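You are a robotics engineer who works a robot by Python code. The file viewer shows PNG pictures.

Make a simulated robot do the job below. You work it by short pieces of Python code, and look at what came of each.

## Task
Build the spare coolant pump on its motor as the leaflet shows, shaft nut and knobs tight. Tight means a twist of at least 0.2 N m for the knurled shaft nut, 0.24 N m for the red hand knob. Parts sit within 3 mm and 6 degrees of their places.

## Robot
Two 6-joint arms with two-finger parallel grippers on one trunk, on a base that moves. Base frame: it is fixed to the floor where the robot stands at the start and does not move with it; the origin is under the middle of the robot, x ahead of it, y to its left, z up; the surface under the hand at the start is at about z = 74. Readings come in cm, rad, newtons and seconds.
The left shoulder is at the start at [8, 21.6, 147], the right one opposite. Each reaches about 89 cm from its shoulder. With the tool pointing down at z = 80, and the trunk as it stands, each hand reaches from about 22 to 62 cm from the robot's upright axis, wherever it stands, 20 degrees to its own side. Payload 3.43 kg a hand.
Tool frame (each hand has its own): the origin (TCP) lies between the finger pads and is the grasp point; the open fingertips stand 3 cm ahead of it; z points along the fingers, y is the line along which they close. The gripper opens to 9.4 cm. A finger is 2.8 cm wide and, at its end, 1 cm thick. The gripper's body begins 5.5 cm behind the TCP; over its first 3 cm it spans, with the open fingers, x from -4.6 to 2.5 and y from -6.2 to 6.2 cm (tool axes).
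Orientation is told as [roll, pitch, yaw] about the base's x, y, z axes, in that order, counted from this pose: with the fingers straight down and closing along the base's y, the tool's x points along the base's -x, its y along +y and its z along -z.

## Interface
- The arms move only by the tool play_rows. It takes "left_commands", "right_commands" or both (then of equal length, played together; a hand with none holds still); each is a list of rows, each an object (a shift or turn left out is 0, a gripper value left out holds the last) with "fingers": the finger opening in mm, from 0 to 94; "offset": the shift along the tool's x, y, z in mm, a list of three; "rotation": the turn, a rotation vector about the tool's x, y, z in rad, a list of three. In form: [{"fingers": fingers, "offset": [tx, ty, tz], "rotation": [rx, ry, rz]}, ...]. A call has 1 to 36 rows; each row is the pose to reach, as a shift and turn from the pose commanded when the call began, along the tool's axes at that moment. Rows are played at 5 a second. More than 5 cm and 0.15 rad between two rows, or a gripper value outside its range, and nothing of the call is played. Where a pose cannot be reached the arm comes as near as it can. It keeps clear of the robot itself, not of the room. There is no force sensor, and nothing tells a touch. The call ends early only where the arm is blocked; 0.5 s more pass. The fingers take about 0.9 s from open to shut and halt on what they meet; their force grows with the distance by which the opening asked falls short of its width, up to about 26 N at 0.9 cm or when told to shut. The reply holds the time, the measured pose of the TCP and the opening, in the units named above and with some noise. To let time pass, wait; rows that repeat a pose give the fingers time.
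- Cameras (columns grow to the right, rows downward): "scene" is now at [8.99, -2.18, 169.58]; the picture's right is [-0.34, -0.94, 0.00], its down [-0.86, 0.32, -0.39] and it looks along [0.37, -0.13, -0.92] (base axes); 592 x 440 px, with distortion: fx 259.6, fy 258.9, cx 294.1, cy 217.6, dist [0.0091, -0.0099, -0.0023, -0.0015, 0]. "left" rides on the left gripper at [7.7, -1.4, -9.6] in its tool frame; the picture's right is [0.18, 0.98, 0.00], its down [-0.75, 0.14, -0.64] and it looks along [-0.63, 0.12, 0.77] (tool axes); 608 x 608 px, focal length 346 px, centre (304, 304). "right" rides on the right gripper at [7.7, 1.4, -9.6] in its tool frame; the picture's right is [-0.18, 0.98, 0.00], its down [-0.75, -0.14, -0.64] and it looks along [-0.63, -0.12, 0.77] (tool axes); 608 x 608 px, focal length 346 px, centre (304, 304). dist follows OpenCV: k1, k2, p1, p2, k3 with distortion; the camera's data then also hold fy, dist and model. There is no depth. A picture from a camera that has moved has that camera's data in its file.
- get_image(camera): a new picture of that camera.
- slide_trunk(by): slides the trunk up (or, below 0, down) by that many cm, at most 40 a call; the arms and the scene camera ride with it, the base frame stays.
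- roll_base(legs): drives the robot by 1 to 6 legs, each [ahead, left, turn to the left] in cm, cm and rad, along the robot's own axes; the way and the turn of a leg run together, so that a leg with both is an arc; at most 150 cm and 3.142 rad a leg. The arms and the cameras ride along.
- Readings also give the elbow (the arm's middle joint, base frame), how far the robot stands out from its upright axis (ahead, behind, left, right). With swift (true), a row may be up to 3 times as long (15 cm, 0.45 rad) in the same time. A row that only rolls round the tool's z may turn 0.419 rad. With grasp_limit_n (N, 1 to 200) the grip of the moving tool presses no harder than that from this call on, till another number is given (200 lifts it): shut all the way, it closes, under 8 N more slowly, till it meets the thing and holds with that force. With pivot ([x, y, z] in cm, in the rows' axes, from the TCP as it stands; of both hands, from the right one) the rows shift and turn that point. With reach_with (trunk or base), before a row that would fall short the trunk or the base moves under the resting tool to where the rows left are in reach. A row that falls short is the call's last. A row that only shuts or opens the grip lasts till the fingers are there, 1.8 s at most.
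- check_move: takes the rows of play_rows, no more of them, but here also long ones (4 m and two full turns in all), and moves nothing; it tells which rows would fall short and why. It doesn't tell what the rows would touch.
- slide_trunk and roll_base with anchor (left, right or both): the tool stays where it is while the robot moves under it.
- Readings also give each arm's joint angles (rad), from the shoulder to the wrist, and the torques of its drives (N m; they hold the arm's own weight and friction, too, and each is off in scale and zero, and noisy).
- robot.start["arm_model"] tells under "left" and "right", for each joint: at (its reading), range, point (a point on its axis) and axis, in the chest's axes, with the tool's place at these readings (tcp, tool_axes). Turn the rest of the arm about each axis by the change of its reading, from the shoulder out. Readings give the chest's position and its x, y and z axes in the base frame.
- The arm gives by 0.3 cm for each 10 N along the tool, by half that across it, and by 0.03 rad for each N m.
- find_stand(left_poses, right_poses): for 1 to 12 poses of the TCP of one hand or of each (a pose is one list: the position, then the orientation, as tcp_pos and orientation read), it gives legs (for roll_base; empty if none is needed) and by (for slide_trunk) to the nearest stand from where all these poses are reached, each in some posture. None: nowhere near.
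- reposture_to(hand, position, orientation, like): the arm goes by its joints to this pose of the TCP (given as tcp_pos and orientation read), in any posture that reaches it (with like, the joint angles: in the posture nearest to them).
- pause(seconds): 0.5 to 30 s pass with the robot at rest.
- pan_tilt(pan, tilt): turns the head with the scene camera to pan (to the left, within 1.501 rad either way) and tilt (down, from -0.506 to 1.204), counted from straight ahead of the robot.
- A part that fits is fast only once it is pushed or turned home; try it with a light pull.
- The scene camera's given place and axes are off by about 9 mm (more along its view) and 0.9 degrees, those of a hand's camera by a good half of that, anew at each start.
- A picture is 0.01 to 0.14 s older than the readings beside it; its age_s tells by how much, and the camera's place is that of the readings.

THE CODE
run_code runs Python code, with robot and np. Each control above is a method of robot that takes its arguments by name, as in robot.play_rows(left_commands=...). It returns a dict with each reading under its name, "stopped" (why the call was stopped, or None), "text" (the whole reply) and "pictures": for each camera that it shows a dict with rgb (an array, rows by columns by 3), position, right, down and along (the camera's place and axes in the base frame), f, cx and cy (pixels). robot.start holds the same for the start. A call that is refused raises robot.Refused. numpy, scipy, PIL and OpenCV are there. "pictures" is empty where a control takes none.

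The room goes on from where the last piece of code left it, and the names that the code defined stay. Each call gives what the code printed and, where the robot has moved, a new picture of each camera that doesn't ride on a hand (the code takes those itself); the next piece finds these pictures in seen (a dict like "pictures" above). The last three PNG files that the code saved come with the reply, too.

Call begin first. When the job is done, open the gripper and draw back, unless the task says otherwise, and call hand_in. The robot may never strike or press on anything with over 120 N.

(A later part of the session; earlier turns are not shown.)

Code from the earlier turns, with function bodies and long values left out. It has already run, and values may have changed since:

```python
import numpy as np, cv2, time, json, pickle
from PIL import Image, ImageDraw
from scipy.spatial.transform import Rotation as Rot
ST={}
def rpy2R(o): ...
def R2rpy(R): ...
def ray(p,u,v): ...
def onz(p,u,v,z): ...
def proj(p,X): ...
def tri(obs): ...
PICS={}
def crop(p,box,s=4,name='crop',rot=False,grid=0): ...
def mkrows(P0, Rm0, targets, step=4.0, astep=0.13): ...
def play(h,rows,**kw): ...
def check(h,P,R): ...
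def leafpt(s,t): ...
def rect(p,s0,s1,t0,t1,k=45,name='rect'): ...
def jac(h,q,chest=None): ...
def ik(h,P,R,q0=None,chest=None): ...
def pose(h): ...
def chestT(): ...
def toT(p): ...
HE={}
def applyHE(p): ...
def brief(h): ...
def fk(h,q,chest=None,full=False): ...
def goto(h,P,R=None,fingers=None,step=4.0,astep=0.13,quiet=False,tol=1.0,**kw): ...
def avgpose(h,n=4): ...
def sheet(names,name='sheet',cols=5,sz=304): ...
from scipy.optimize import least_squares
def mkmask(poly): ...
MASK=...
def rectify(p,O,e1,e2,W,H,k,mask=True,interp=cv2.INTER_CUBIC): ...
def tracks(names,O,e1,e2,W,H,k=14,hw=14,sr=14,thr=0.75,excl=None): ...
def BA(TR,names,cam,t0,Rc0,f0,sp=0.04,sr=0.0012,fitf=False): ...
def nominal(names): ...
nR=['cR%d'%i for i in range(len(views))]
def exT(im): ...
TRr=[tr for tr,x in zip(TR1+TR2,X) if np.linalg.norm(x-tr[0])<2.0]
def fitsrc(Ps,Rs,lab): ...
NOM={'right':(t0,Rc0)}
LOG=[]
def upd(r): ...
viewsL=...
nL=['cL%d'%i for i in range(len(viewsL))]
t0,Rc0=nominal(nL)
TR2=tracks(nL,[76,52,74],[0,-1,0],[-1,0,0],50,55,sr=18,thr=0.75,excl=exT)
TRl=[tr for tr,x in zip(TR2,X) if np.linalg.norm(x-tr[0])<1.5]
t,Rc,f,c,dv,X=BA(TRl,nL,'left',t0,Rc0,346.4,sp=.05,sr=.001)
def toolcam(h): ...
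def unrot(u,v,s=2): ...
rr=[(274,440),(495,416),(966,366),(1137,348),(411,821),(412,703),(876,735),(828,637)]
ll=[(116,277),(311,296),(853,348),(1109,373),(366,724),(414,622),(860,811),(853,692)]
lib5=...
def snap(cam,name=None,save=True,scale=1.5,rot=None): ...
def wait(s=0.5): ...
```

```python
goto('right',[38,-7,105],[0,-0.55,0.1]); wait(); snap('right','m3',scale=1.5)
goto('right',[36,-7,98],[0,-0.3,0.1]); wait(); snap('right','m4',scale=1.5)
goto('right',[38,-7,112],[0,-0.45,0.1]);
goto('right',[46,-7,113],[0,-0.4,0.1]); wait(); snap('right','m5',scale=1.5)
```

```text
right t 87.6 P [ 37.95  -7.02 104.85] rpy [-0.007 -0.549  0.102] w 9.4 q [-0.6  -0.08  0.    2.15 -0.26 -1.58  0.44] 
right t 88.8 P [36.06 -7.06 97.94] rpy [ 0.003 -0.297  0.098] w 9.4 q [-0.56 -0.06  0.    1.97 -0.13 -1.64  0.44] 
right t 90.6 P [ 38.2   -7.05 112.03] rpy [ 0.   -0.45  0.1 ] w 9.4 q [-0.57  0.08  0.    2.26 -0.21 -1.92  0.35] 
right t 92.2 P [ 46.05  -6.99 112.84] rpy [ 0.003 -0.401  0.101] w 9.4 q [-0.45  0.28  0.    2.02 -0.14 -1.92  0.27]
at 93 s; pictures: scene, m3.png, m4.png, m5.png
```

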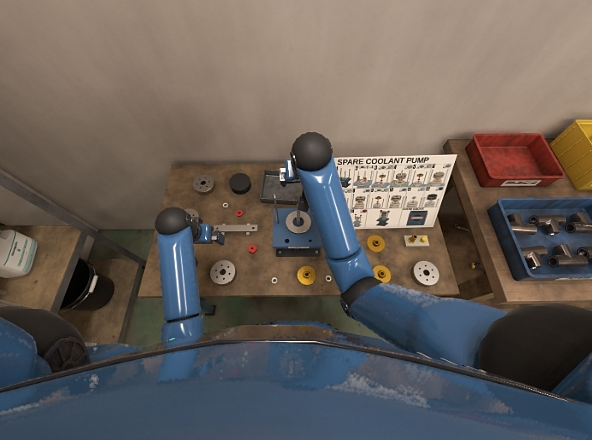

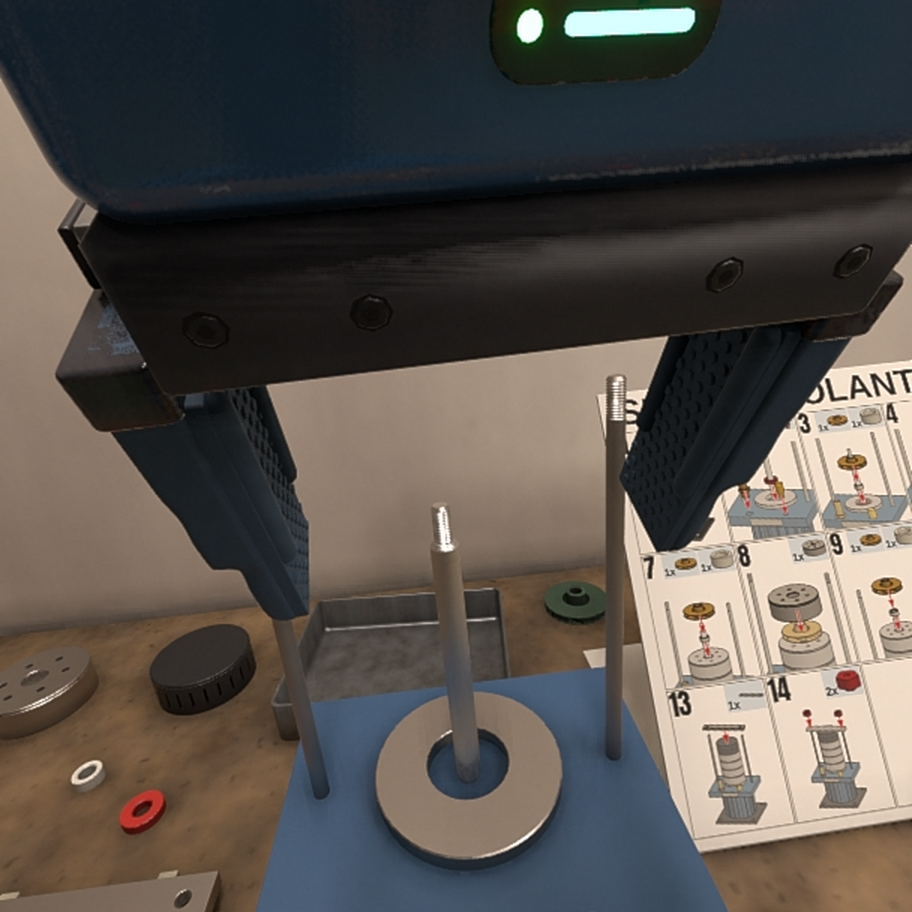

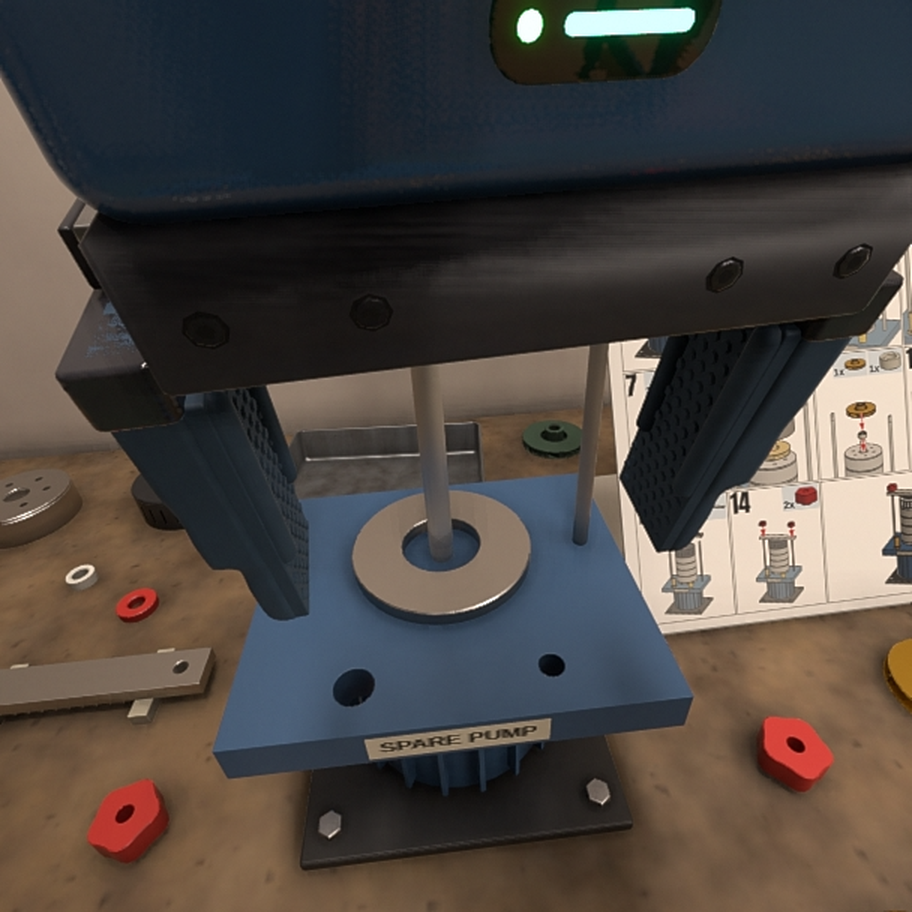

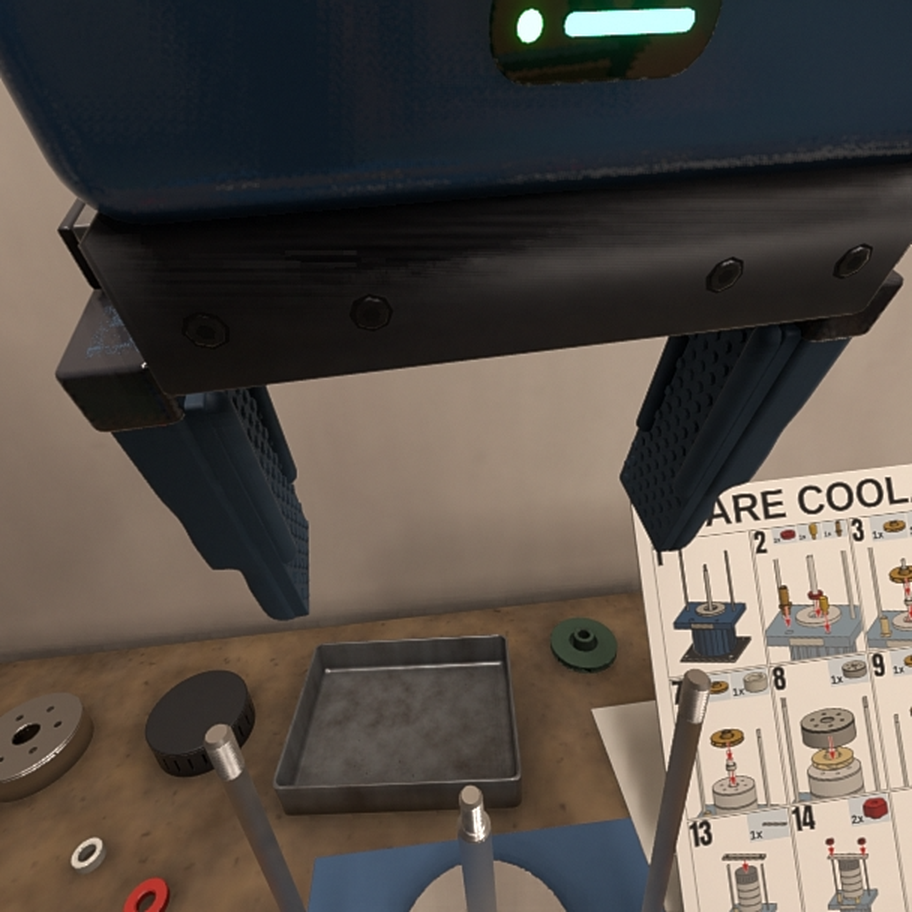

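```python
def T(*obs):
    X,e=tri([(PICS[n],*unrot(u,v,s)) for n,u,v,s in obs]); return X.round(2),np.abs(e).max()
print('shaft tip',T(('m5',471,795,1.5),('m3',440,507,1.5),('m2',596,619,2)))
print('rodR tip',T(('m5',696,681,1.5),('m3',616,378,1.5)))
print('rodL tip',T(('m5',218,735,1.5),('m1',13,501,2)))
print('holeL',T(('m4',354,687,1.5),('m1',90,1099,2)))
print('holeR',T(('m4',552,664,1.5),('m1',316,1112,2)))
print('corner FR',T(('m4',692,696,1.5),('m1',447,1193,2)))
print('corner BR',T(('m2',888,925,2),('m1',558,849,2)))
print('corner BL',T(('m2',456,931,2),('m1',205,852,2),('m5',314,857,1.5)))
print('seat',T(('m2',650,1027,2),('m1',312,927,2),('m3',469,764,1.5),('m4',441,545,1.5)))
lib6=r'''
from scipy.ndimage import map_coordinates, gaussian_filter1d
def circ(c,r,n=60,a0=0,a1=2*np.pi,N=None):
    a=np.linspace(a0,a1,n,endpoint=False); 
    if N is None: e1,e2=np.array([1.,0,0]),np.array([0,1.,0])
    else:
        N=np.array(N,float)/np.linalg.norm(N); e1=np.cross([0,1.,0],N); e1/=np.linalg.norm(e1); e2=np.cross(N,e1)
    return np.array(c)+r*(np.cos(a)[:,None]*e1+np.sin(a)[:,None]*e2)
def arc(p,c,r,near=True,half=1.3,n=30,N=None):
    d=p['position']-np.array(c)
    if N is not None:
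        N=np.array(N,float)/np.linalg.norm(N); e1=np.cross([0,1.,0],N); e1/=np.linalg.norm(e1); e2=np.cross(N,e1); a=np.arctan2(d@e2,d@e1)
    else: a=np.arctan2(d[1],d[0])
    a+=0 if near else np.pi
    return circ(c,r,n,a-half,a+half+2*half/(n-1),N)
def sil(p,c,r,z0,z1,n=20):
    d=p['position'][:2]-np.array(c[:2]); D=np.linalg.norm(d); a=np.arctan2(d[1],d[0]); b=np.arccos(min(1,r/D))
    return [np.c_[np.full(n,c[0]+r*np.cos(a+s*b)),np.full(n,c[1]+r*np.sin(a+s*b)),np.linspace(z0,z1,n)] for s in(1,-1)]
def seg(a,b,n=20): return np.linspace(np.array(a,float),np.array(b,float),n)
def findedges(p,C,sr=4,usemask=True,minm=4):
    uv=proj(p,C); t=np.gradient(uv,axis=0); t/=np.linalg.norm(t,axis=1,keepdims=True)+1e-9; nr=np.c_[-t[:,1],t[:,0]]
    s=np.arange(-sr-1,sr+1.01,0.25); 
    if 'lin' not in p: p['lin']=cv2.GaussianBlur(p['rgb'].astype(np.float32),(0,0),0.6)
    prof=0
    for o in(-1,0,1):
        Q=uv[:,None]+nr[:,None]*s[None,:,None]+t[:,None]*o*0.7
        prof=prof+np.stack([map_coordinates(p['lin'][...,k],[Q[...,1],Q[...,0]],order=1,mode='nearest') for k in range(3)],-1)/3
    g=np.linalg.norm(gaussian_filter1d(prof,2.0,axis=1,order=1),axis=2)*4
    gw=g*np.exp(-0.5*(s/(sr*0.9))**2); gw[:,:4]=0; gw[:,-4:]=0
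    k=gw.argmax(1); ar=np.arange(len(k))
    for _ in range(3): k=np.clip(k+np.sign(g[ar,np.clip(k+1,0,len(s)-1)]-g[ar,k-1]).astype(int)*(np.maximum(g[ar,np.clip(k+1,0,len(s)-1)],g[ar,k-1])>g[ar,k]),1,len(s)-2)
    a,b,c=g[ar,k-1],g[ar,k],g[ar,k+1]; d=s[k]+0.25*np.clip((a-c)/(2*(a+c-2*b)-1e-9),-1,1)
    H,W=p['rgb'].shape[:2]
    ok=(b>minm)&(np.abs(d)<sr)&(uv[:,0]>3)&(uv[:,1]>3)&(uv[:,0]<W-4)&(uv[:,1]<H-4)
    m=p.get('mask', MASK.get(p.get('cam')) if usemask else None)
    if m is not None: ok&=m[np.clip(uv[:,1].astype(int),0,H-1),np.clip(uv[:,0].astype(int),0,W-1)]>0
    return uv+nr*d[:,None],nr,ok
def efit(model,x0,pics,srs=(6,3,2,1.5),prior=None,usemask=True,verbose=True,minm=4):
    # model(x,p)-> list of 3D curves (or (pic', curves))
    x=np.array(x0,float); pics=[PICS[n] if isinstance(n,str) else n for n in pics]
    def cur(x,p):
        o=model(x,p); return o if isinstance(o,tuple) else (p,o)
    for sr in srs:
        E=[]
        for p in pics:
            q,Cs=cur(x,p); E.append([findedges(q,C,sr,usemask,minm) for C in Cs])
        def res(x):
            r=[]
            for p,Ep in zip(pics,E):
                q,Cs=cur(x,p)
                for C,(e,nr,ok) in zip(Cs,Ep): r.append((((proj(q,C)-e)*nr).sum(1))[ok])
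            if prior is not None: r.append(((x-x0)/np.array(prior))*0.3)
            return np.concatenate(r)
        s=least_squares(res,x,loss='cauchy',f_scale=max(0.35,sr/5)); x=s.x
    if verbose: print('fit',x.round(3),'n',len(s.fun),'med',np.median(np.abs(s.fun)).round(2))
    return x
def overlay(p,curves,name='ov',s=None,pad=25,box=None,rot=True,col=(0,255,0),size=700):
    if isinstance(p,str): p=PICS[p]
    U=[proj(p,np.atleast_2d(C)) for C in curves]
    if box is None:
        A=np.vstack(U); H,W=p['rgb'].shape[:2]; box=(int(max(0,A[:,0].min()-pad)),int(max(0,A[:,1].min()-pad)),int(min(W,A[:,0].max()+pad)),int(min(H,A[:,1].max()+pad)))
    if box[2]<=box[0]+5 or box[3]<=box[1]+5: box=(0,0,608,608)
    if s is None: s=size/max(box[2]-box[0],box[3]-box[1])
    im=Image.fromarray(p['rgb']).crop(box).resize((int((box[2]-box[0])*s),int((box[3]-box[1])*s)),Image.BICUBIC); d=ImageDraw.Draw(im)
    for u in U:
        for x,y in (u-box[:2]+.5)*s: d.ellipse([x-1,y-1,x+1,y+1],fill=col)
    if rot and p.get('cam')!='scene': im=im.rotate(180)
    if name: im.save(name+'.png')
    return im
def tile(ims,name='tile',cols=2):
    w=max(i.width for i in ims);h=max(i.height for i in ims); rows=(len(ims)+cols-1)//cols
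    S=Image.new('RGB',(w*min(cols,len(ims)),h*rows))
    for k,i in enumerate(ims): S.paste(i,(k%cols*w,k//cols*h))
    S.save(name+'.png')
'''
exec(lib6); open('lib6.py','w').write(lib6)
```

```text
shaft tip (array([ 45.55,  -5.87, 100.8 ]), np.float64(0.8))
rodR tip (array([ 45.47, -13.03, 105.3 ]), np.float64(1.1))
rodL tip (array([ 45.53,   1.27, 105.34]), np.float64(0.2))
holeL (array([38.67, -1.68, 86.33]), np.float64(0.8))
holeR (array([38.69, -9.78, 86.34]), np.float64(0.4))
corner FR (array([ 36.77, -14.76,  86.23]), np.float64(0.9))
corner BR (array([ 51.84, -14.72,  86.27]), np.float64(0.8))
corner BL (array([51.07,  3.11, 86.96]), np.float64(3.2))
seat (array([45.47, -5.83, 87.19]), np.float64(1.9))
at 93 s; pictures: none, as the robot has not moved
```

```python
def shifted(p,d):
    q=dict(p); q['position']=p['position']+d[:3]
    if len(d)>3:
        G=Rot.from_rotvec(d[3:6]).as_matrix()
        for k in('right','down','along'): q[k]=G@p[k]
    return q
mn=['m1','m2','m3','m4','m5']
for i,n in enumerate(mn): PICS[n]['i']=i; findedges(PICS[n],seg([0,0,0],[1,1,1]))
def motor(x,p):
    cx,cy,zf,zs,Ro,Ri,rs,rr,ry,yaw,hx,hl,hr,rhl,rhr,fx,fb,fy,rt=x[:19]
    q=shifted(p,x[19+6*p['i']:25+6*p['i']]); c=np.array([cx,cy,0]); ex=np.array([np.cos(yaw),np.sin(yaw),0]); ey=np.array([-ex[1],ex[0],0]); Z=np.array([0,0,1.])
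    Cs=[arc(q,c+zs*Z,Ro,False,1.6),arc(q,c+zf*Z,Ro,True,1.2),arc(q,c+zs*Z,Ri,True,1.3)]
    Cs+=sil(q,c,rs,88.5,98.5)+sil(q,c+ry*ey,rr,87,103.3)+sil(q,c-ry*ey,rr,87,103.3)+sil(q,c,rt,99.6,100.5,5)
    Cs+=[circ(c+hx*ex+hl*ey+zf*Z,rhl,24),circ(c+hx*ex+hr*ey+zf*Z,rhr,20)]
    Cs+=[seg(c+fx*ex+fy*ey+zf*Z,c+fx*ex-fy*ey+zf*Z),seg(c+fb*ex+fy*ey+zf*Z,c+fb*ex-fy*ey+zf*Z),seg(c+fx*ex+fy*ey+zf*Z,c+fb*ex+fy*ey+zf*Z),seg(c+fx*ex-fy*ey+zf*Z,c+fb*ex-fy*ey+zf*Z)]
    return q,Cs
x0=np.r_[45.5,-5.85,86.3,87.1,4.2,1.75,0.6,0.4,7.15,0,-6.83,4.15,-3.95,0.75,0.5,-8.75,6.3,8.9,0.4,np.zeros(30)]
xm=efit(motor,x0,mn,prior=np.r_[[9]*19,([.04]*3+[.0008]*3)*5])
tile([overlay(*motor(xm,PICS[n]),name=None) for n in mn[:4]])
```

```text
fit [45.524 -5.86  86.542 87.336  4.456  1.998  0.598  0.376  7.195  0.002 -7.012  3.985 -4.002  0.819  0.52  -9.009  5.966  8.965  0.094 -0.059  0.004 -0.015
  0.     0.    -0.     0.075  0.003 -0.016 -0.002 -0.    -0.     0.091  0.003  0.004  0.     0.     0.     0.004 -0.161  0.009 -0.001  0.     0.    -0.029
  0.002  0.017  0.    -0.001  0.   ] n 1162 med 0.1
at 93 s; pictures: tile.png
```

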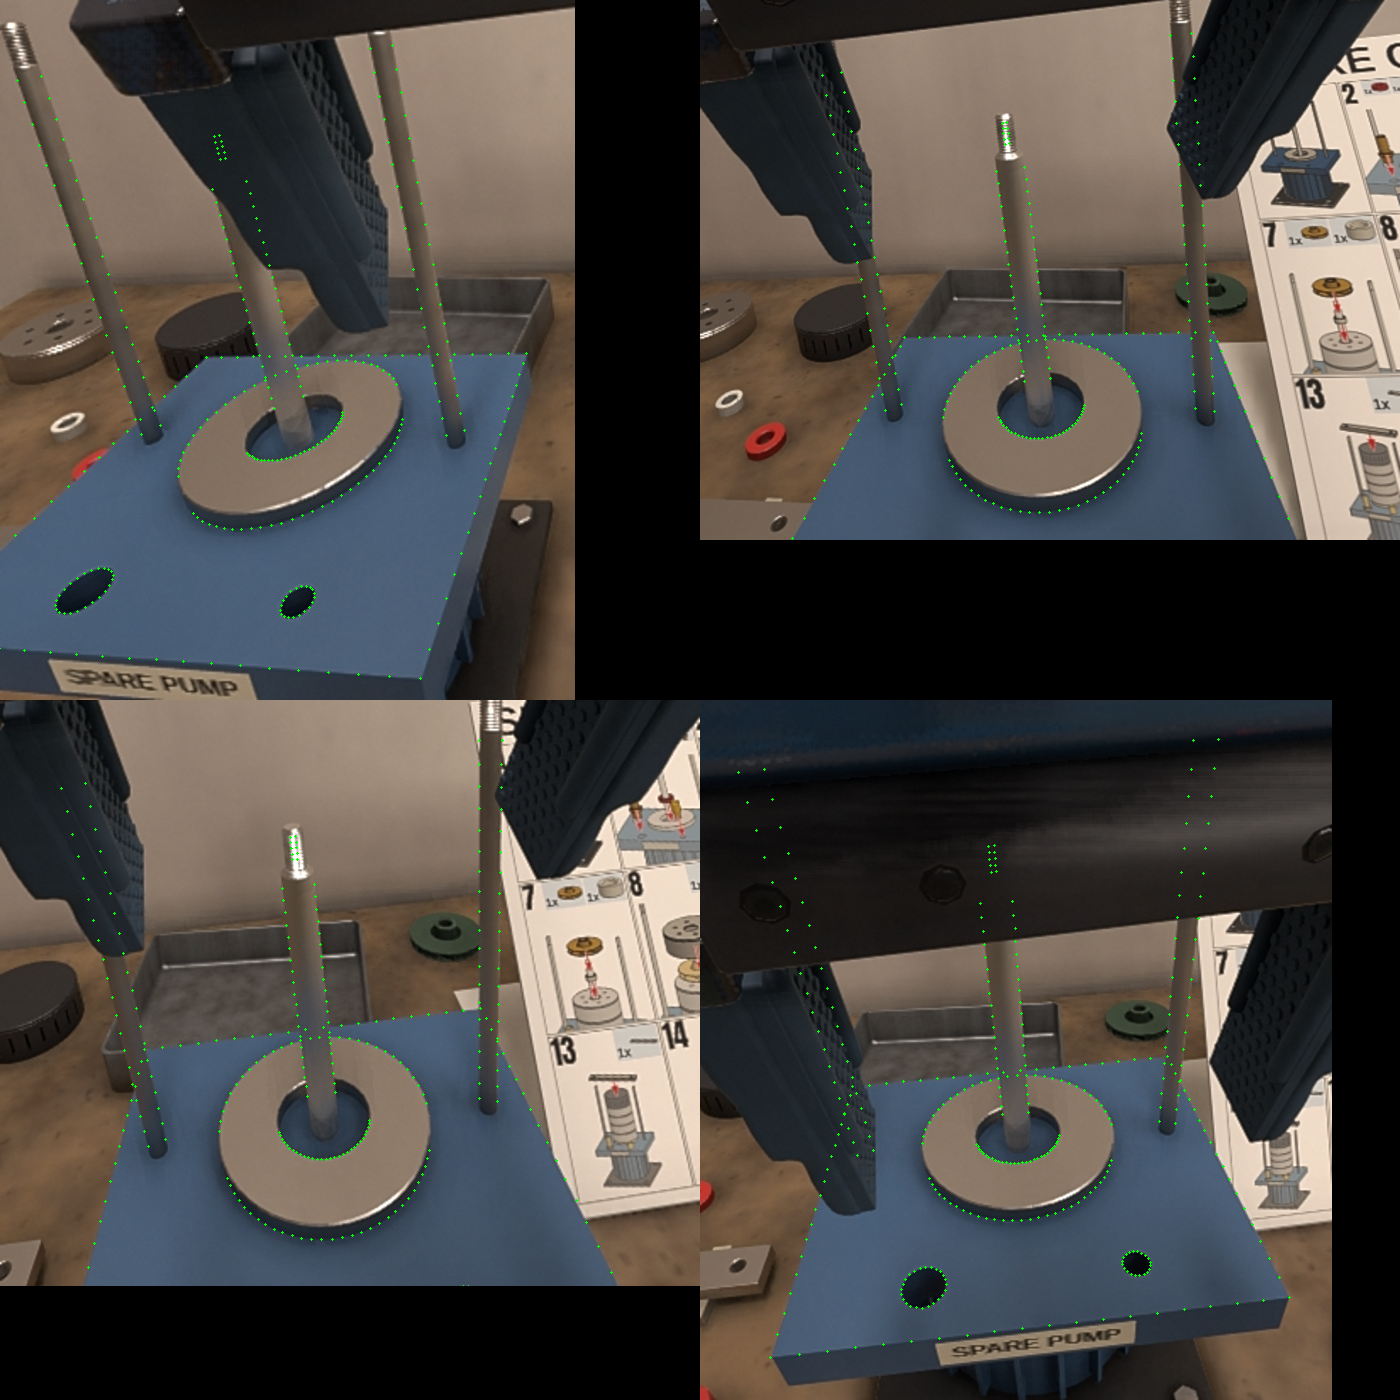

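```python
MC=np.array([45.52,-5.86]); ZF=86.55
t,Rc,f,c,dv,X=BA(TRr,nR,'right',HE['right'][0],HE['right'][1],346.4,sp=.05,sr=.001)
for n,dd in zip(nR,dv):
    p=PICS[n]; p['tcp0'],p['R0']=p['tcp'],p['R']; p['tcp']=p['tcp']+dd[:3]; p['R']=p['R']@Rot.from_rotvec(dd[3:]).as_matrix()
HE['right']=(t,Rc,346.4,(303.5,303.5))
for n in nR: applyHE(PICS[n])
for n in ['sL1','sL2','sL3','sR1','sR2','sR3']: applyHE(PICS[n])
def topview(names,x0,x1,y0,y1,z,k=20,name='top',grid=2):
    ims=[]
    for n in names:
        im,m=rectify(PICS[n],[x1,y1,z],[0,-1,0],[-1,0,0],y1-y0,x1-x0,k); im=Image.fromarray(im); d=ImageDraw.Draw(im)
        for x in np.arange(np.ceil(x0/grid)*grid,x1,grid):
            d.text((0,(x1-x)*k-5),'%g'%x,fill=(0,255,0))
            for y in np.arange(np.ceil(y0/grid)*grid,y1,grid):
                d.point([((y1-y)*k+a,(x1-x)*k+b) for a in(0,1) for b in(0,1)],fill=(0,255,0))
        for y in np.arange(np.ceil(y0/grid)*grid,y1,grid): d.text(((y1-y)*k-8,0),'%g'%y,fill=(0,255,0))
        ims.append(im)
    tile(ims,name,cols=1 if (y1-y0)>1.3*(x1-x0) else 2)
topview(['cR0'],20,50,-62,-15,76,k=30,name='topR')
topview(['cL5','cL13'],22,76,8,50,76,k=20,name='topL')
```

```text
it 48 obs 1746 med err px 0.1107256114533181 t [ 7.544  2.213 -9.867] dR [-0. -0.  0.] f 346.40005141437746 c [303.5 303.5] dv rms [0.055 0.051 0.052 0.752 0.445 0.674]
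at 93 s; pictures: topR.png, topL.png
```

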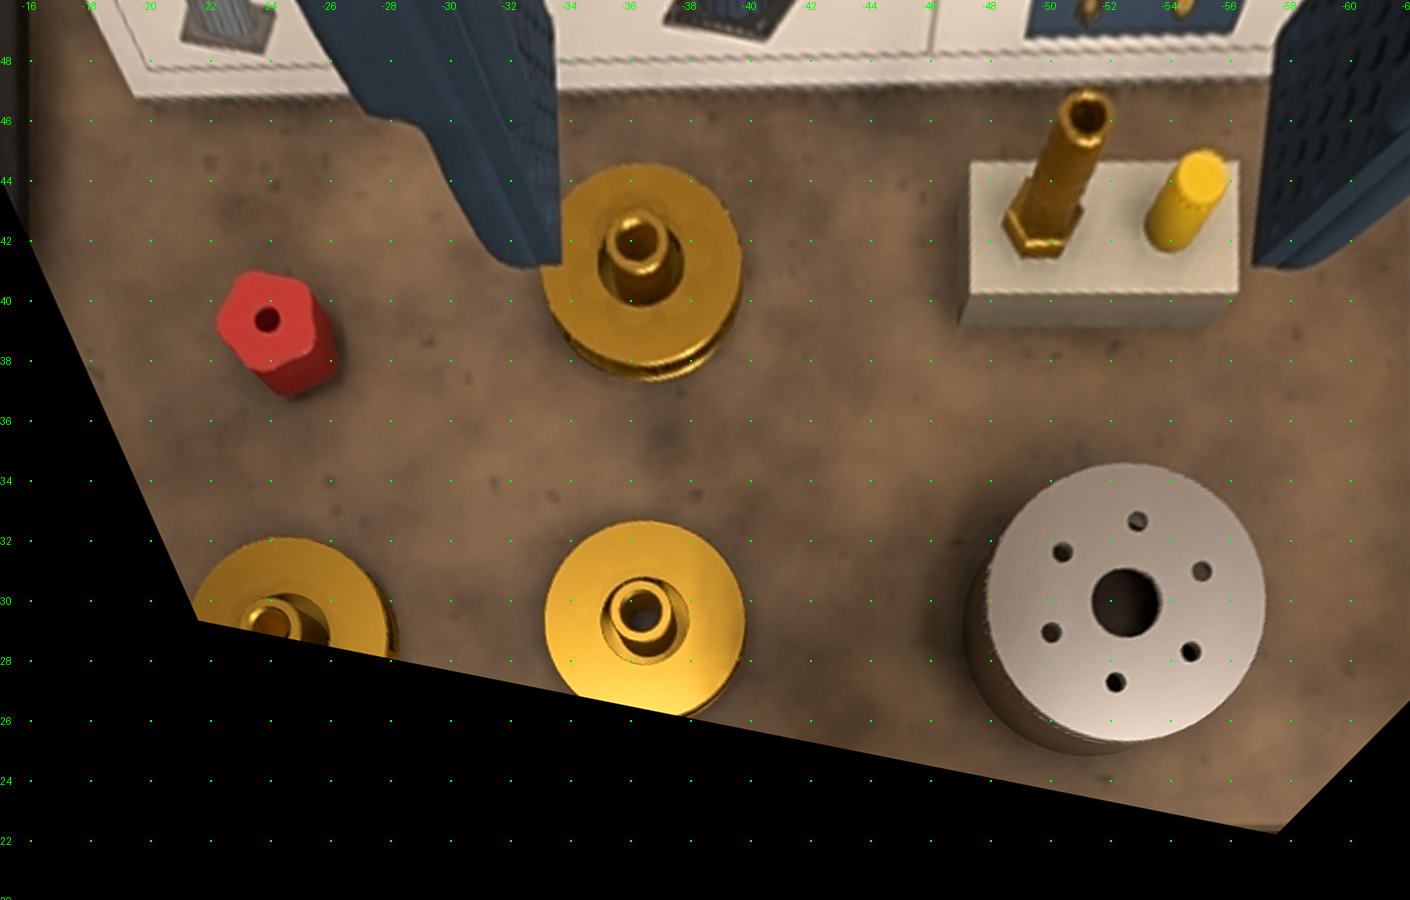

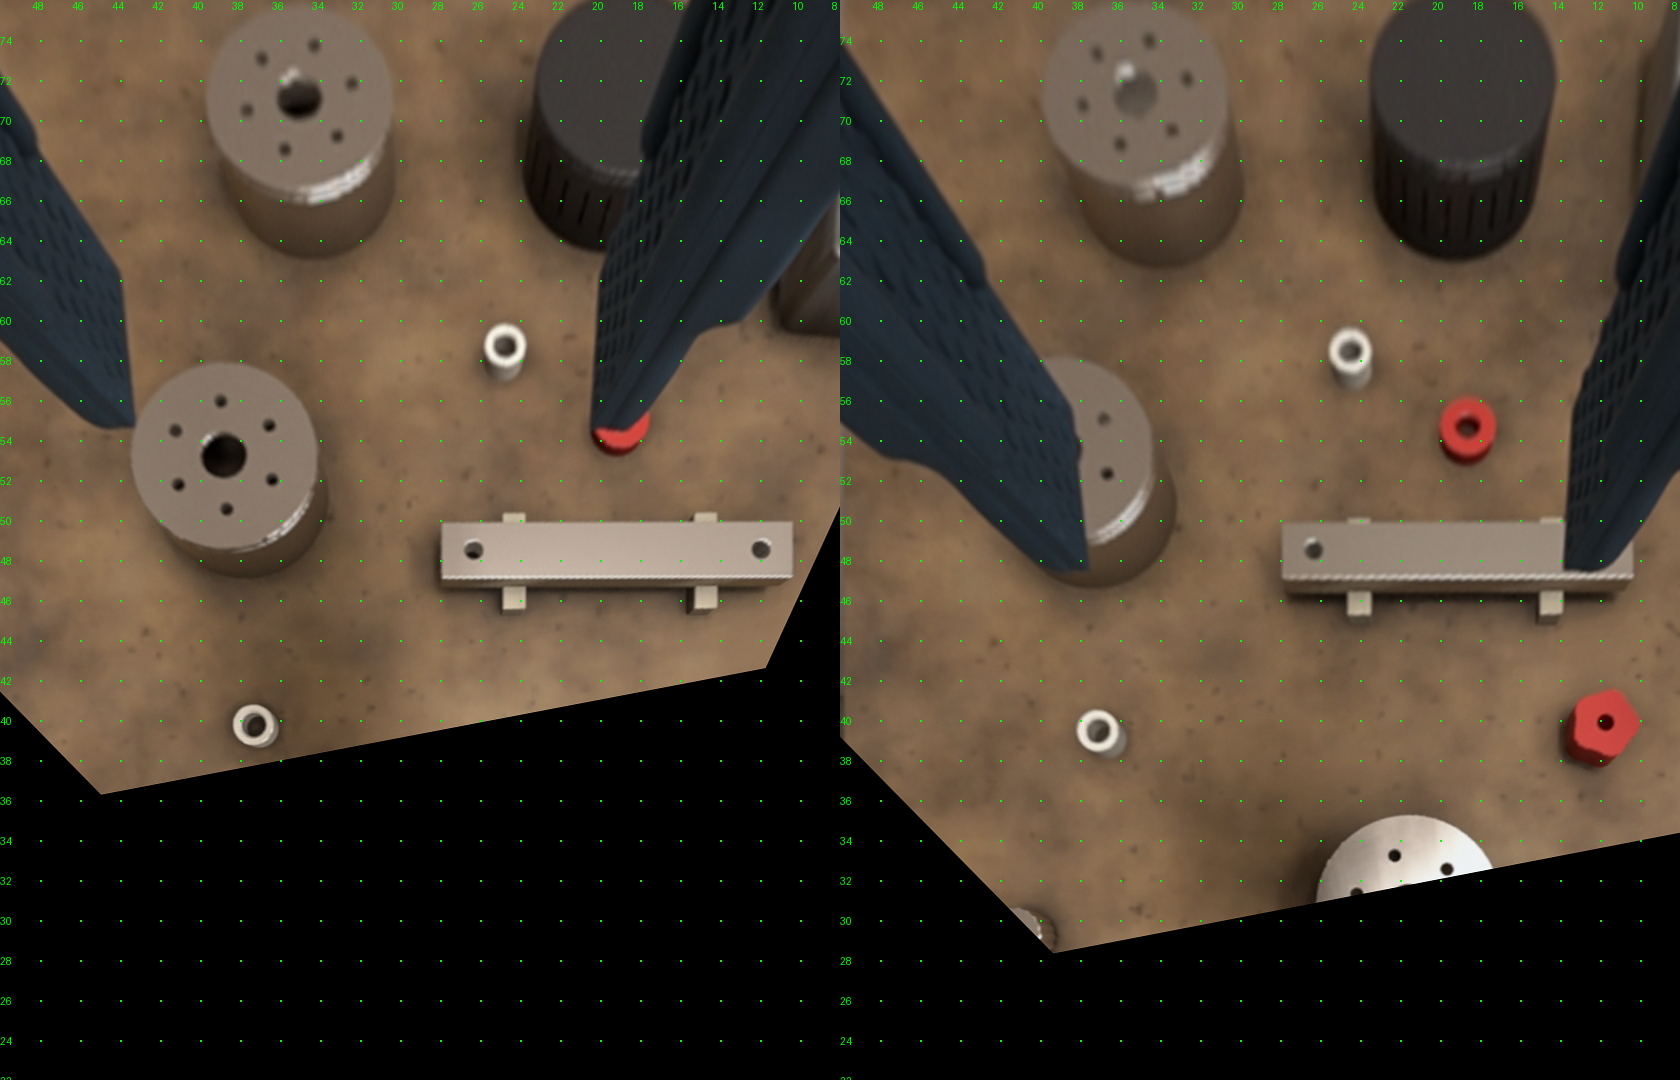

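```python
def cylm(x,p):
    cx,cy,z,Ro,Ri=x[:5]; c=np.array([cx,cy,z])
    return [arc(p,c,Ro,False,1.6),arc(p,c,Ri,True,1.5),arc(p,c,Ri,False,1.5,16)]
def ringm(x,p):
    cx,cy,z,Ro,Ri=x[:5]; c=np.array([cx,cy,z])
    return [circ(c,Ro,30),circ(c,Ri,24)]
PT={}
PT['casD']=efit(cylm,[29.4,-52,77,4.45,1.1],nR)
PT['casB']=efit(cylm,[52.6,38.5,77,4.45,1.1],nL+[])
PT['casA']=efit(cylm,[69.8,34.9,77,4.45,1.1],nL)
PT['casC']=efit(cylm,[30.5,21.7,77,4.45,1.1],nL)
PT['spA']=efit(ringm,[59.3,24.6,75,1.05,.62],nL,srs=(4,2,1.5))
PT['spB']=efit(ringm,[39.9,37.4,75,1.05,.62],nL,srs=(4,2,1.5))
PT['seal']=efit(ringm,[55.9,18.6,74.8,1.4,.62],nL,srs=(4,2,1.5))
def impm(x,p):
    cx,cy,z,Ro,Re,zh,Rh,Ri=x; c=np.array([cx,cy,z]); h=np.array([cx,cy,zh])
    return [arc(p,c,Ro,False,1.7),arc(p,c,Re,True,1.5),circ(h,Ri,24),arc(p,h,Rh,False,1.5,16)]
PT['impC']=efit(impm,[41.6,-36.3,75.2,3.4,1.45,76.8,.95,.62],nR,srs=(4,2,1.5))
PT['impD']=efit(impm,[29.6,-36.3,75.2,3.4,1.45,76.8,.95,.62],nR,srs=(4,2,1.5))
ims=[overlay(n,impm(PT['impC'],PICS[n]),name=None,size=500) for n in('cR8','cR1','cR3')]+[overlay(n,ringm(PT['seal'],PICS[n]),name=None,size=500) for n in('cL2','cL4')]+[overlay(n,ringm(PT['spB'],PICS[n]),name=None,size=500) for n in('cL4',)]
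tile(ims,cols=3)
tile([crop('cR8',(0,20,200,220),4,None,True),crop('cR1',(120,80,300,260),4.4,None,True)],'t2')
```

```text
fit [ 29.616 -52.098  76.924   4.467   1.129] n 482 med 0.15
fit [52.524 38.433 76.964  4.474  1.06 ] n 719 med 0.17
fit [69.714 34.8   76.953  4.486  1.035] n 514 med 0.2
fit [30.494 21.594 76.989  4.456  1.103] n 185 med 0.21
fit [59.768 24.588 74.92   1.07   0.574] n 648 med 0.17
fit [39.991 37.703 74.938  1.054  0.621] n 707 med 0.16
fit [56.051 18.44  74.714  1.449  0.586] n 490 med 0.23
fit [ 42.05  -36.21   74.93    3.457   1.519  75.933   0.991   0.715] n 1184 med 0.12
fit [ 29.661 -36.351  74.952   3.449   1.541  75.947   0.993   0.721] n 857 med 0.18
at 93 s; pictures: tile.png, t2.png
```

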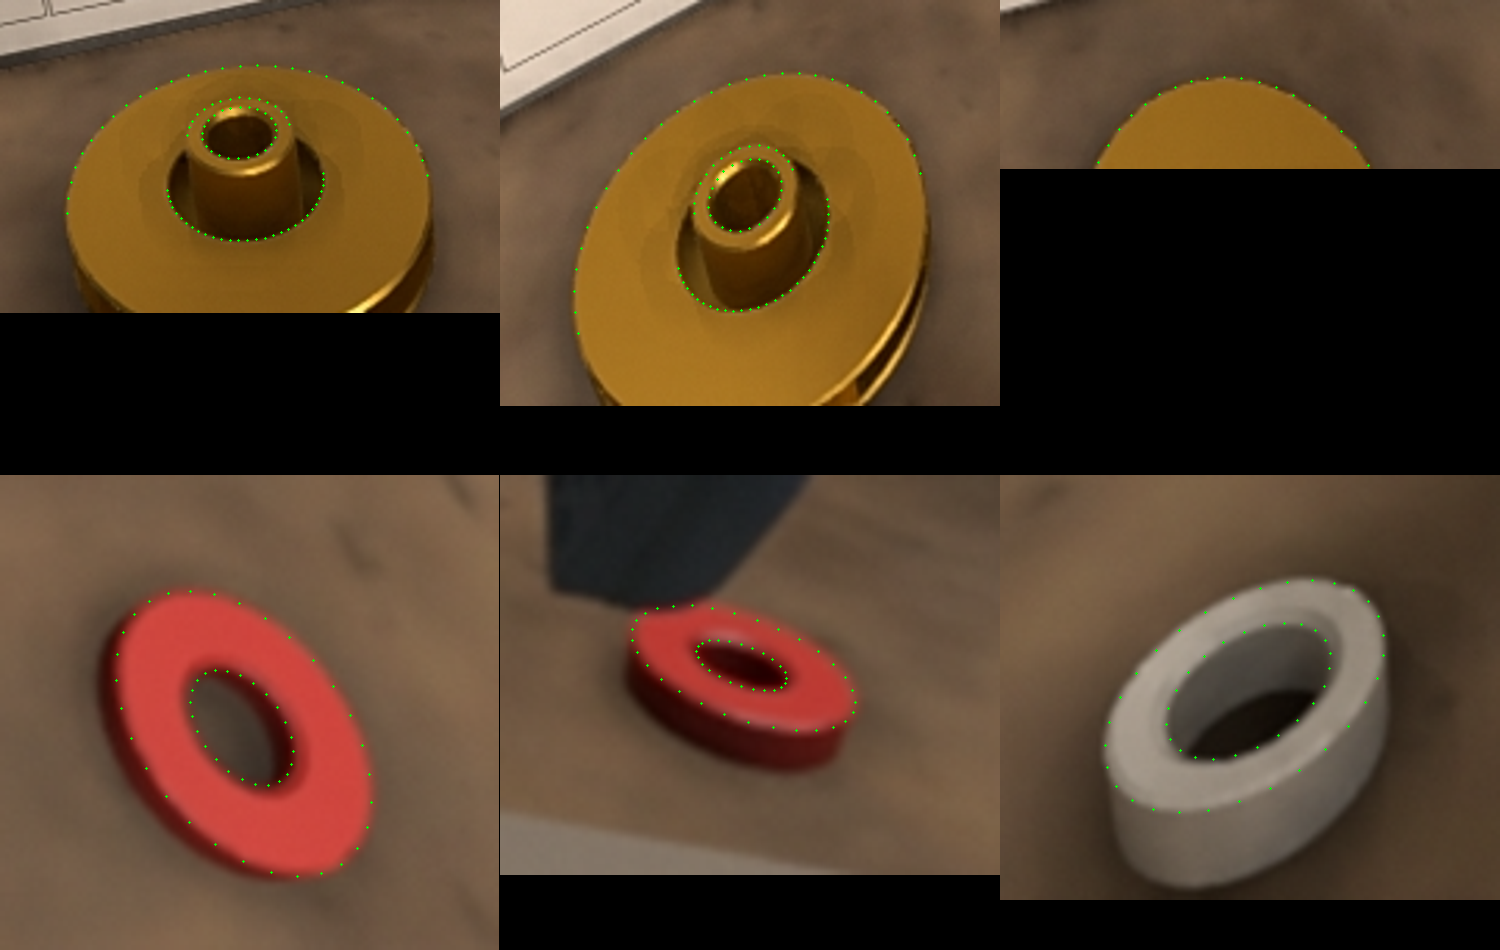

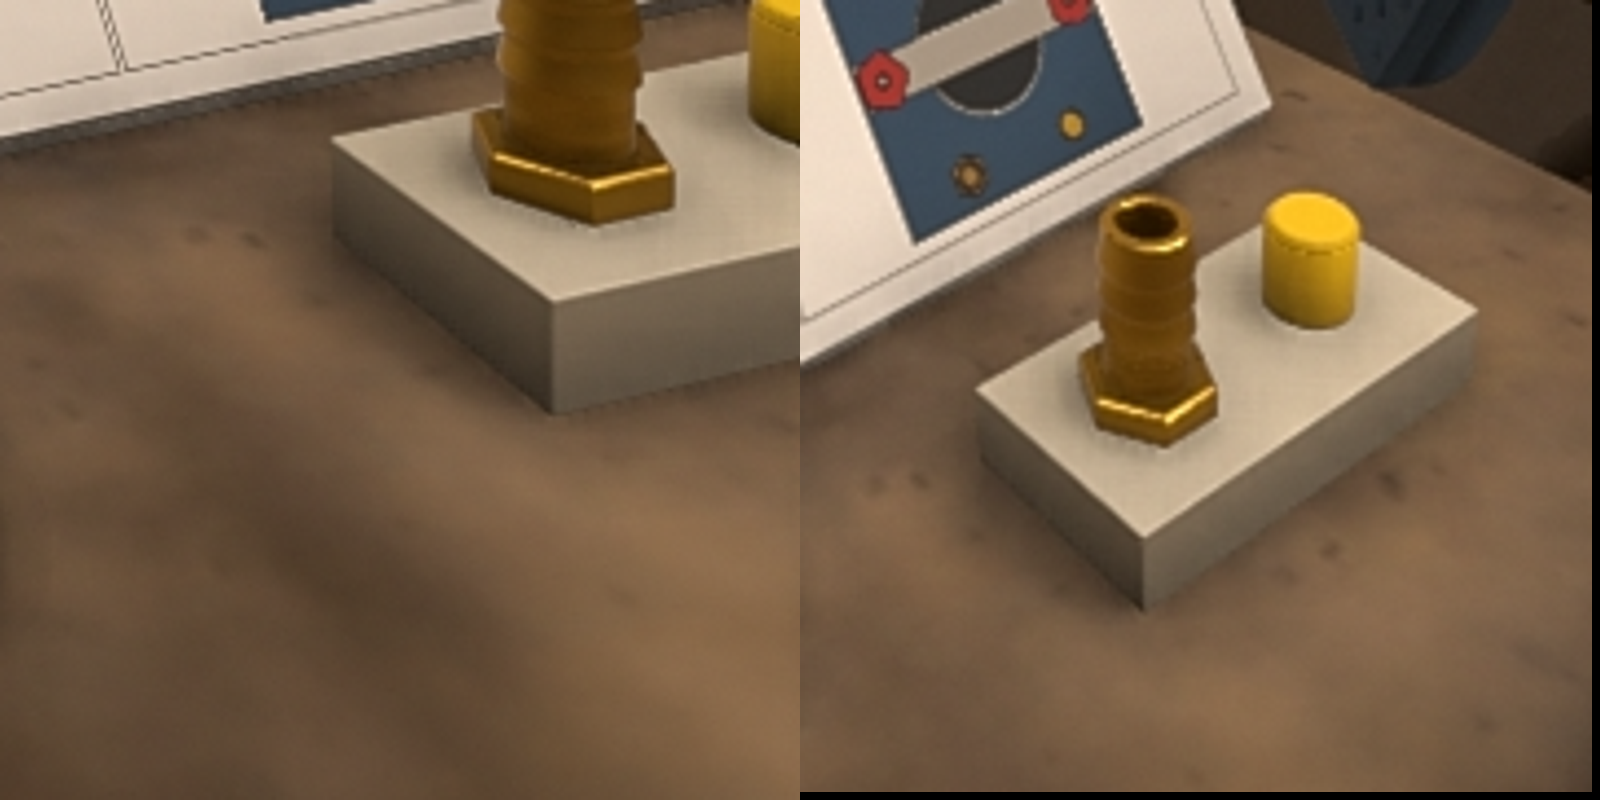

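```python
goto('right',[34,-12,110],[0,-0.45,0.1],quiet=True)
goto('right',[34,-26,96],[0,0,0])
for P,o in [([30,6,108],[0,-0.9,-1.45]),([30,6,104],[0,-1.0,-1.4])]:
    print(ik('left',P,rpy2R(o)),check('left',P,o))
```

```text
right t 95.8 P [ 33.74 -26.21  96.23] rpy [-0.003 -0.007 -0.004] w 9.4 q [ 0.03 -0.1   0.    1.98 -0.   -1.87 -0.03] 
(array([ 0.147, -0.22 ,  0.   ,  2.219,  0.952, -1.851, -1.242]), np.float64(0.1557674283878181)) every row is in reach
(array([ 0.195, -0.279,  0.   ,  2.086,  1.016, -1.717, -1.383]), np.float64(0.29013315169467657)) every row is in reach
at 96 s; pictures: scene
```

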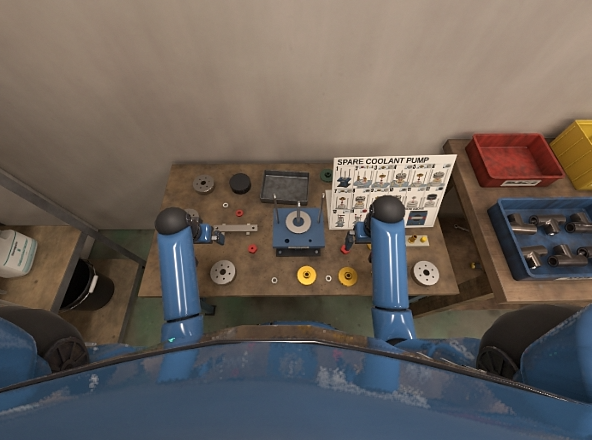

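```python
goto('left',[32,18,103],[0,-0.7,-0.7],quiet=True)
goto('left',[30,4,108],[0,-0.9,-1.45]); wait()
goto('right',[33,-18,88],[0,0,0]); wait()
p=snap('left','gside',scale=1.5); pr=snap('right',save=False)
im,m=rectify(p,pr['tcp']+pr['R']@[-10,0,-22],pr['R'][:,0],pr['R'][:,2],24,27,36,mask=False); im=Image.fromarray(im); d=ImageDraw.Draw(im)
for x in range(-10,14,2):
    d.text(((x+10)*36,0),str(x),fill=(0,255,0))
    for z in range(-22,5,2):
        d.ellipse([(x+10)*36-1,(z+22)*36-1,(x+10)*36+1,(z+22)*36+1],fill=(0,255,0)); d.text((0,(z+22)*36),str(z),fill=(0,255,0))
im.save('gs.png')
```

```text
left t 99.5 P [ 30.07   4.11 108.12] rpy [-0.008 -0.905 -1.439] w 9.39 q [ 0.08 -0.23  0.    2.23  0.94 -1.8  -1.19] 
right t 101.6 P [ 33.04 -17.83  87.87] rpy [ 0.003  0.006 -0.003] w 9.4 q [-0.23 -0.11  0.    1.72  0.   -1.62  0.23]
at 102 s; pictures: scene, gside.png, gs.png
```

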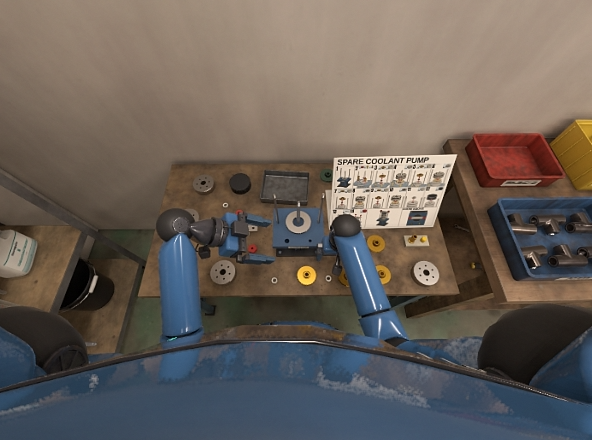

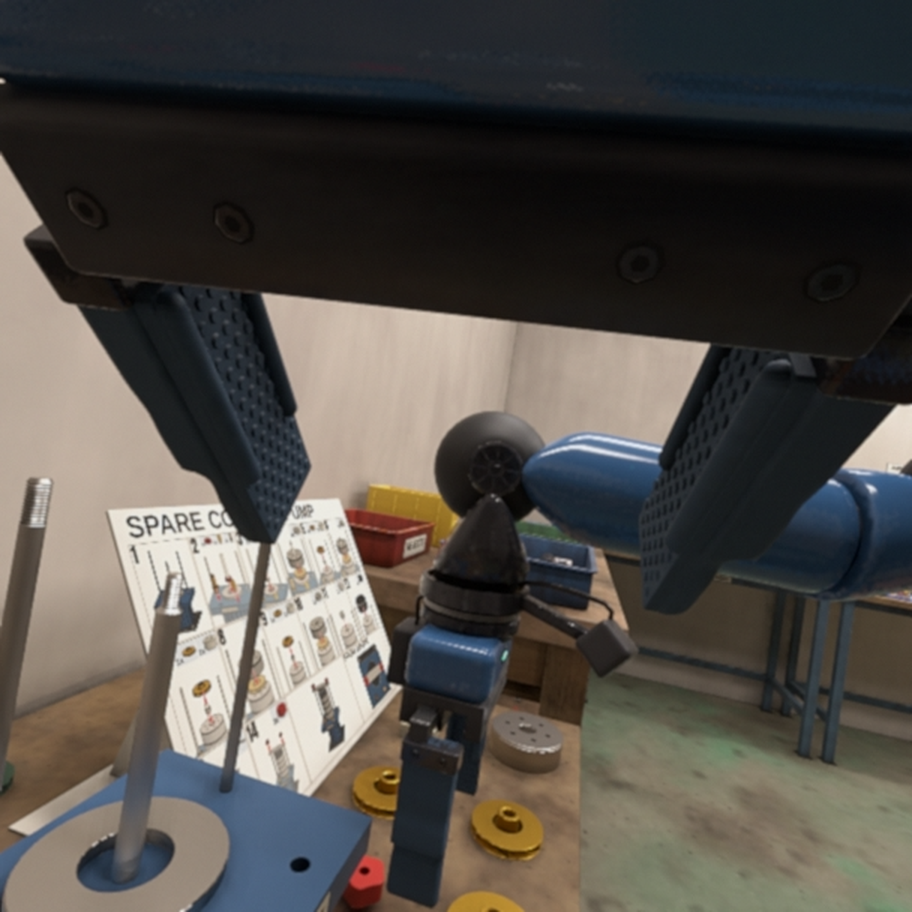

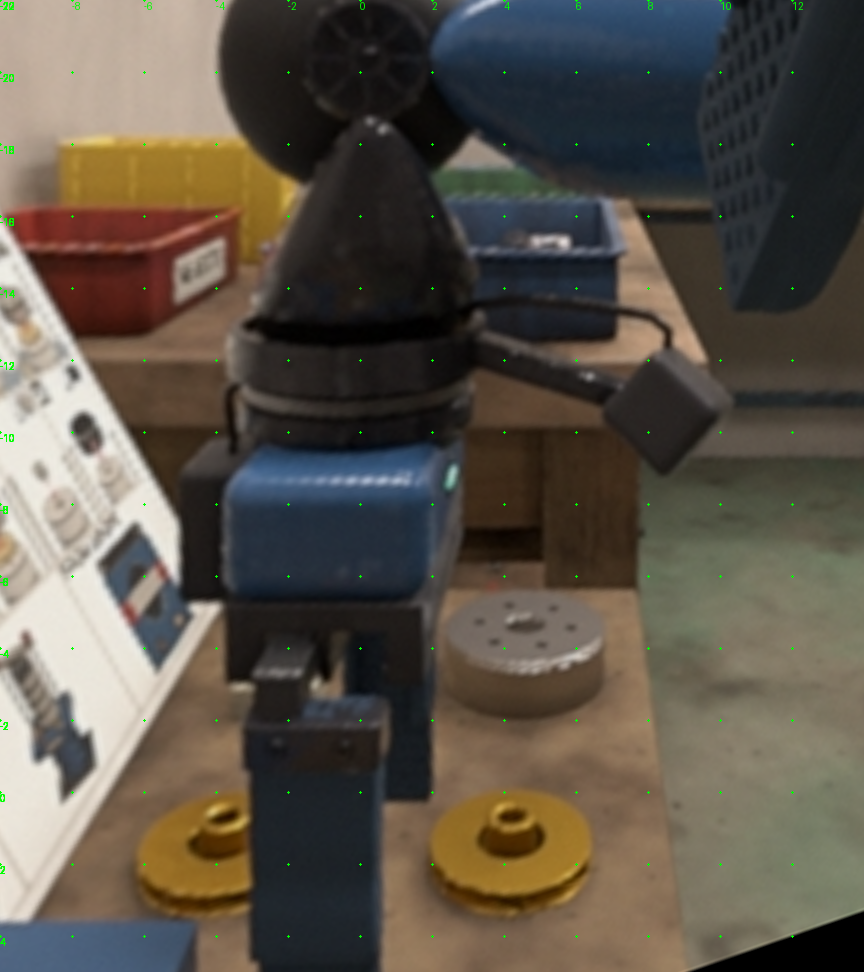

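```python
lib7=r'''
CMD={}
def est(h):
    p=snap(h,'_e',save=False); return p['tcp'],p['R']
def sync(h,PR=None): CMD[h]=est(h) if PR is None else (np.array(PR[0]),np.array(PR[1]))
def asR(R):
    R=np.array(R,float); return rpy2R(R) if R.shape==(3,) else R
def mv(h,P=None,R=None,fingers=None,step=4.0,astep=0.13,hold=0,via=(),**kw):
    P0,Rm0=CMD[h]; P=P0 if P is None else np.array(P,float); R=Rm0 if R is None else asR(R)
    rows=mkrows(P0,Rm0,[(np.array(a,float),asR(b),fingers) for a,b in via]+[(P,R,fingers)],step,astep); rows+=[rows[-1]]*hold
    assert len(rows)<=36,len(rows)
    r=play(h,rows,**kw); CMD[h]=(P,R)
    if 'short' in r['text'] or 'block' in r['text']: print('NOTE:',[l for l in r['text'].split('\n') if 'short' in l or 'block' in l])
    return r
def defl(h):
    P,R=est(h); return P-CMD[h][0], Rot.from_matrix(R@CMD[h][1].T).as_rotvec()
def go(h,P,R=None,fingers=None,step=4.0,astep=0.13,tol=1.0,quiet=True,**kw):
    sync(h); r=mv(h,P,R,fingers,step,astep,**kw); P1,R1=pose(h)
    if np.linalg.norm(P1-CMD[h][0])>tol or Rot.from_matrix(R1.T@CMD[h][1]).magnitude()>0.06:
        brief(h); raise RuntimeError('fell short: '+str(P1-CMD[h][0]))
    if not quiet: brief(h)
def fine(h,P,R,n=2,tolp=0.06,tolr=0.004):
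    R=asR(R)
    for i in range(n):
        sync(h); e=np.array(P)-CMD[h][0]; a=Rot.from_matrix(CMD[h][1].T@R).magnitude()
        if np.linalg.norm(e)<tolp and a<tolr: break
        mv(h,P,R,hold=1)
    d=est(h); return (d[0]-P).round(2),(Rot.from_matrix(d[1]@R.T).as_rotvec()*1000).round(0)
def grip(h,w,lim=None,hold=1):
    kw={} if lim is None else {'grasp_limit_n':lim}
    play(h,[{'fingers':float(w)}]*(1+hold),**kw); return ST[h+'_gripper_width']
def dvec(x=0,y=0,z=0): return np.array([x,y,z],float)
TH=np.pi/4
def RT(yaw=0,th=TH): return rpy2R([0,-th,yaw])
CORNER=np.array([1.35,0,3.0])
def boxpts(lo,hi): return np.array([[x,y,z] for x in(lo[0],hi[0]) for y in(lo[1],hi[1]) for z in(lo[2],hi[2])],float)
BODY={'right':mkmask([(0,0),(0,160),(75,300),(120,330),(225,530),(1155,420),(1216,330),(1216,0)]),'left':mkmask([(0,0),(0,200),(100,365),(1155,480),(1216,400),(1216,0)])}
def setmask(p,extra=(),grow=5):
    h=p['cam']; tc=toolcam(h); m=BODY[h].copy(); w=p['grip']/2+0.05; o=np.zeros_like(m)
    for s in(1,-1):
        for lo,hi in [((-1.42,w-.1,-3.9),(1.42,w+1.5,1.0)),((-1.4,w,1),(1.4,w+1.05,3.05)),((-1.5,w,-5.5),(1.5,w+1.7,-3.8))]:
            B=boxpts(lo,hi); B[:,1]*=s; cv2.fillConvexPoly(o,cv2.convexHull(proj(tc,B).astype(np.int32)),1)
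    for X in extra: cv2.fillConvexPoly(o,cv2.convexHull(proj(p,X).astype(np.int32)),1)
    p['mask']=m*(1-cv2.dilate(o,np.ones((grow,grow),np.uint8))); return p
def cylpts(c,r,z0,z1): return np.vstack([circ([c[0],c[1],z0],r,24),circ([c[0],c[1],z1],r,24)])
def look(h,name=None,w=0.5):
    if w: wait(w)
    return setmask(snap(h,name or h,save=False))
def show(p,name='v',box=(60,40,560,440),s=2):
    crop(p,box,s,name,rot=True)
def reach(h,P,R):
    q,m=ik(h,P,asR(R)); return q.round(2),round(float(m),2)
'''
exec(lib7); open('lib7.py','w').write(lib7)
go('right',[34,-32,100],[0,-0.3,0])
go('left',[33,18,103],[0,-0.7,-0.7]); go('left',[45,18.5,100],RT())
upd(robot.slide_trunk(by=-9)); brief('left'); brief('right')
c=PT['seal']; R=RT(); P=np.array([c[0],c[1],74.1])-R@CORNER; print(P,reach('left',P,R))
go('left',P+dvec(z=5),R,fingers=50)
p=look('left'); ims=[overlay(p,ringm(c,p),name=None,box=(100,80,520,400),s=2.5)]; tile(ims)
```

```text
left t 108.9 P [45.1  18.47 91.14] rpy [ 0.    -0.789 -0.003] w 9.39 q [ 0.02 -0.2   0.    2.    0.02 -1.02 -0.02] 
right t 108.9 P [ 33.75 -32.07  90.9 ] rpy [-0.003 -0.3    0.003] w 9.4 q [ 0.26 -0.22  0.    2.18  0.08 -1.67 -0.25] 
[54.884 18.44  77.176] (array([ 0.01,  0.12,  0.  ,  1.23,  0.02, -0.56, -0.02]), 1.19)
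at 111 s; pictures: scene, tile.png
```

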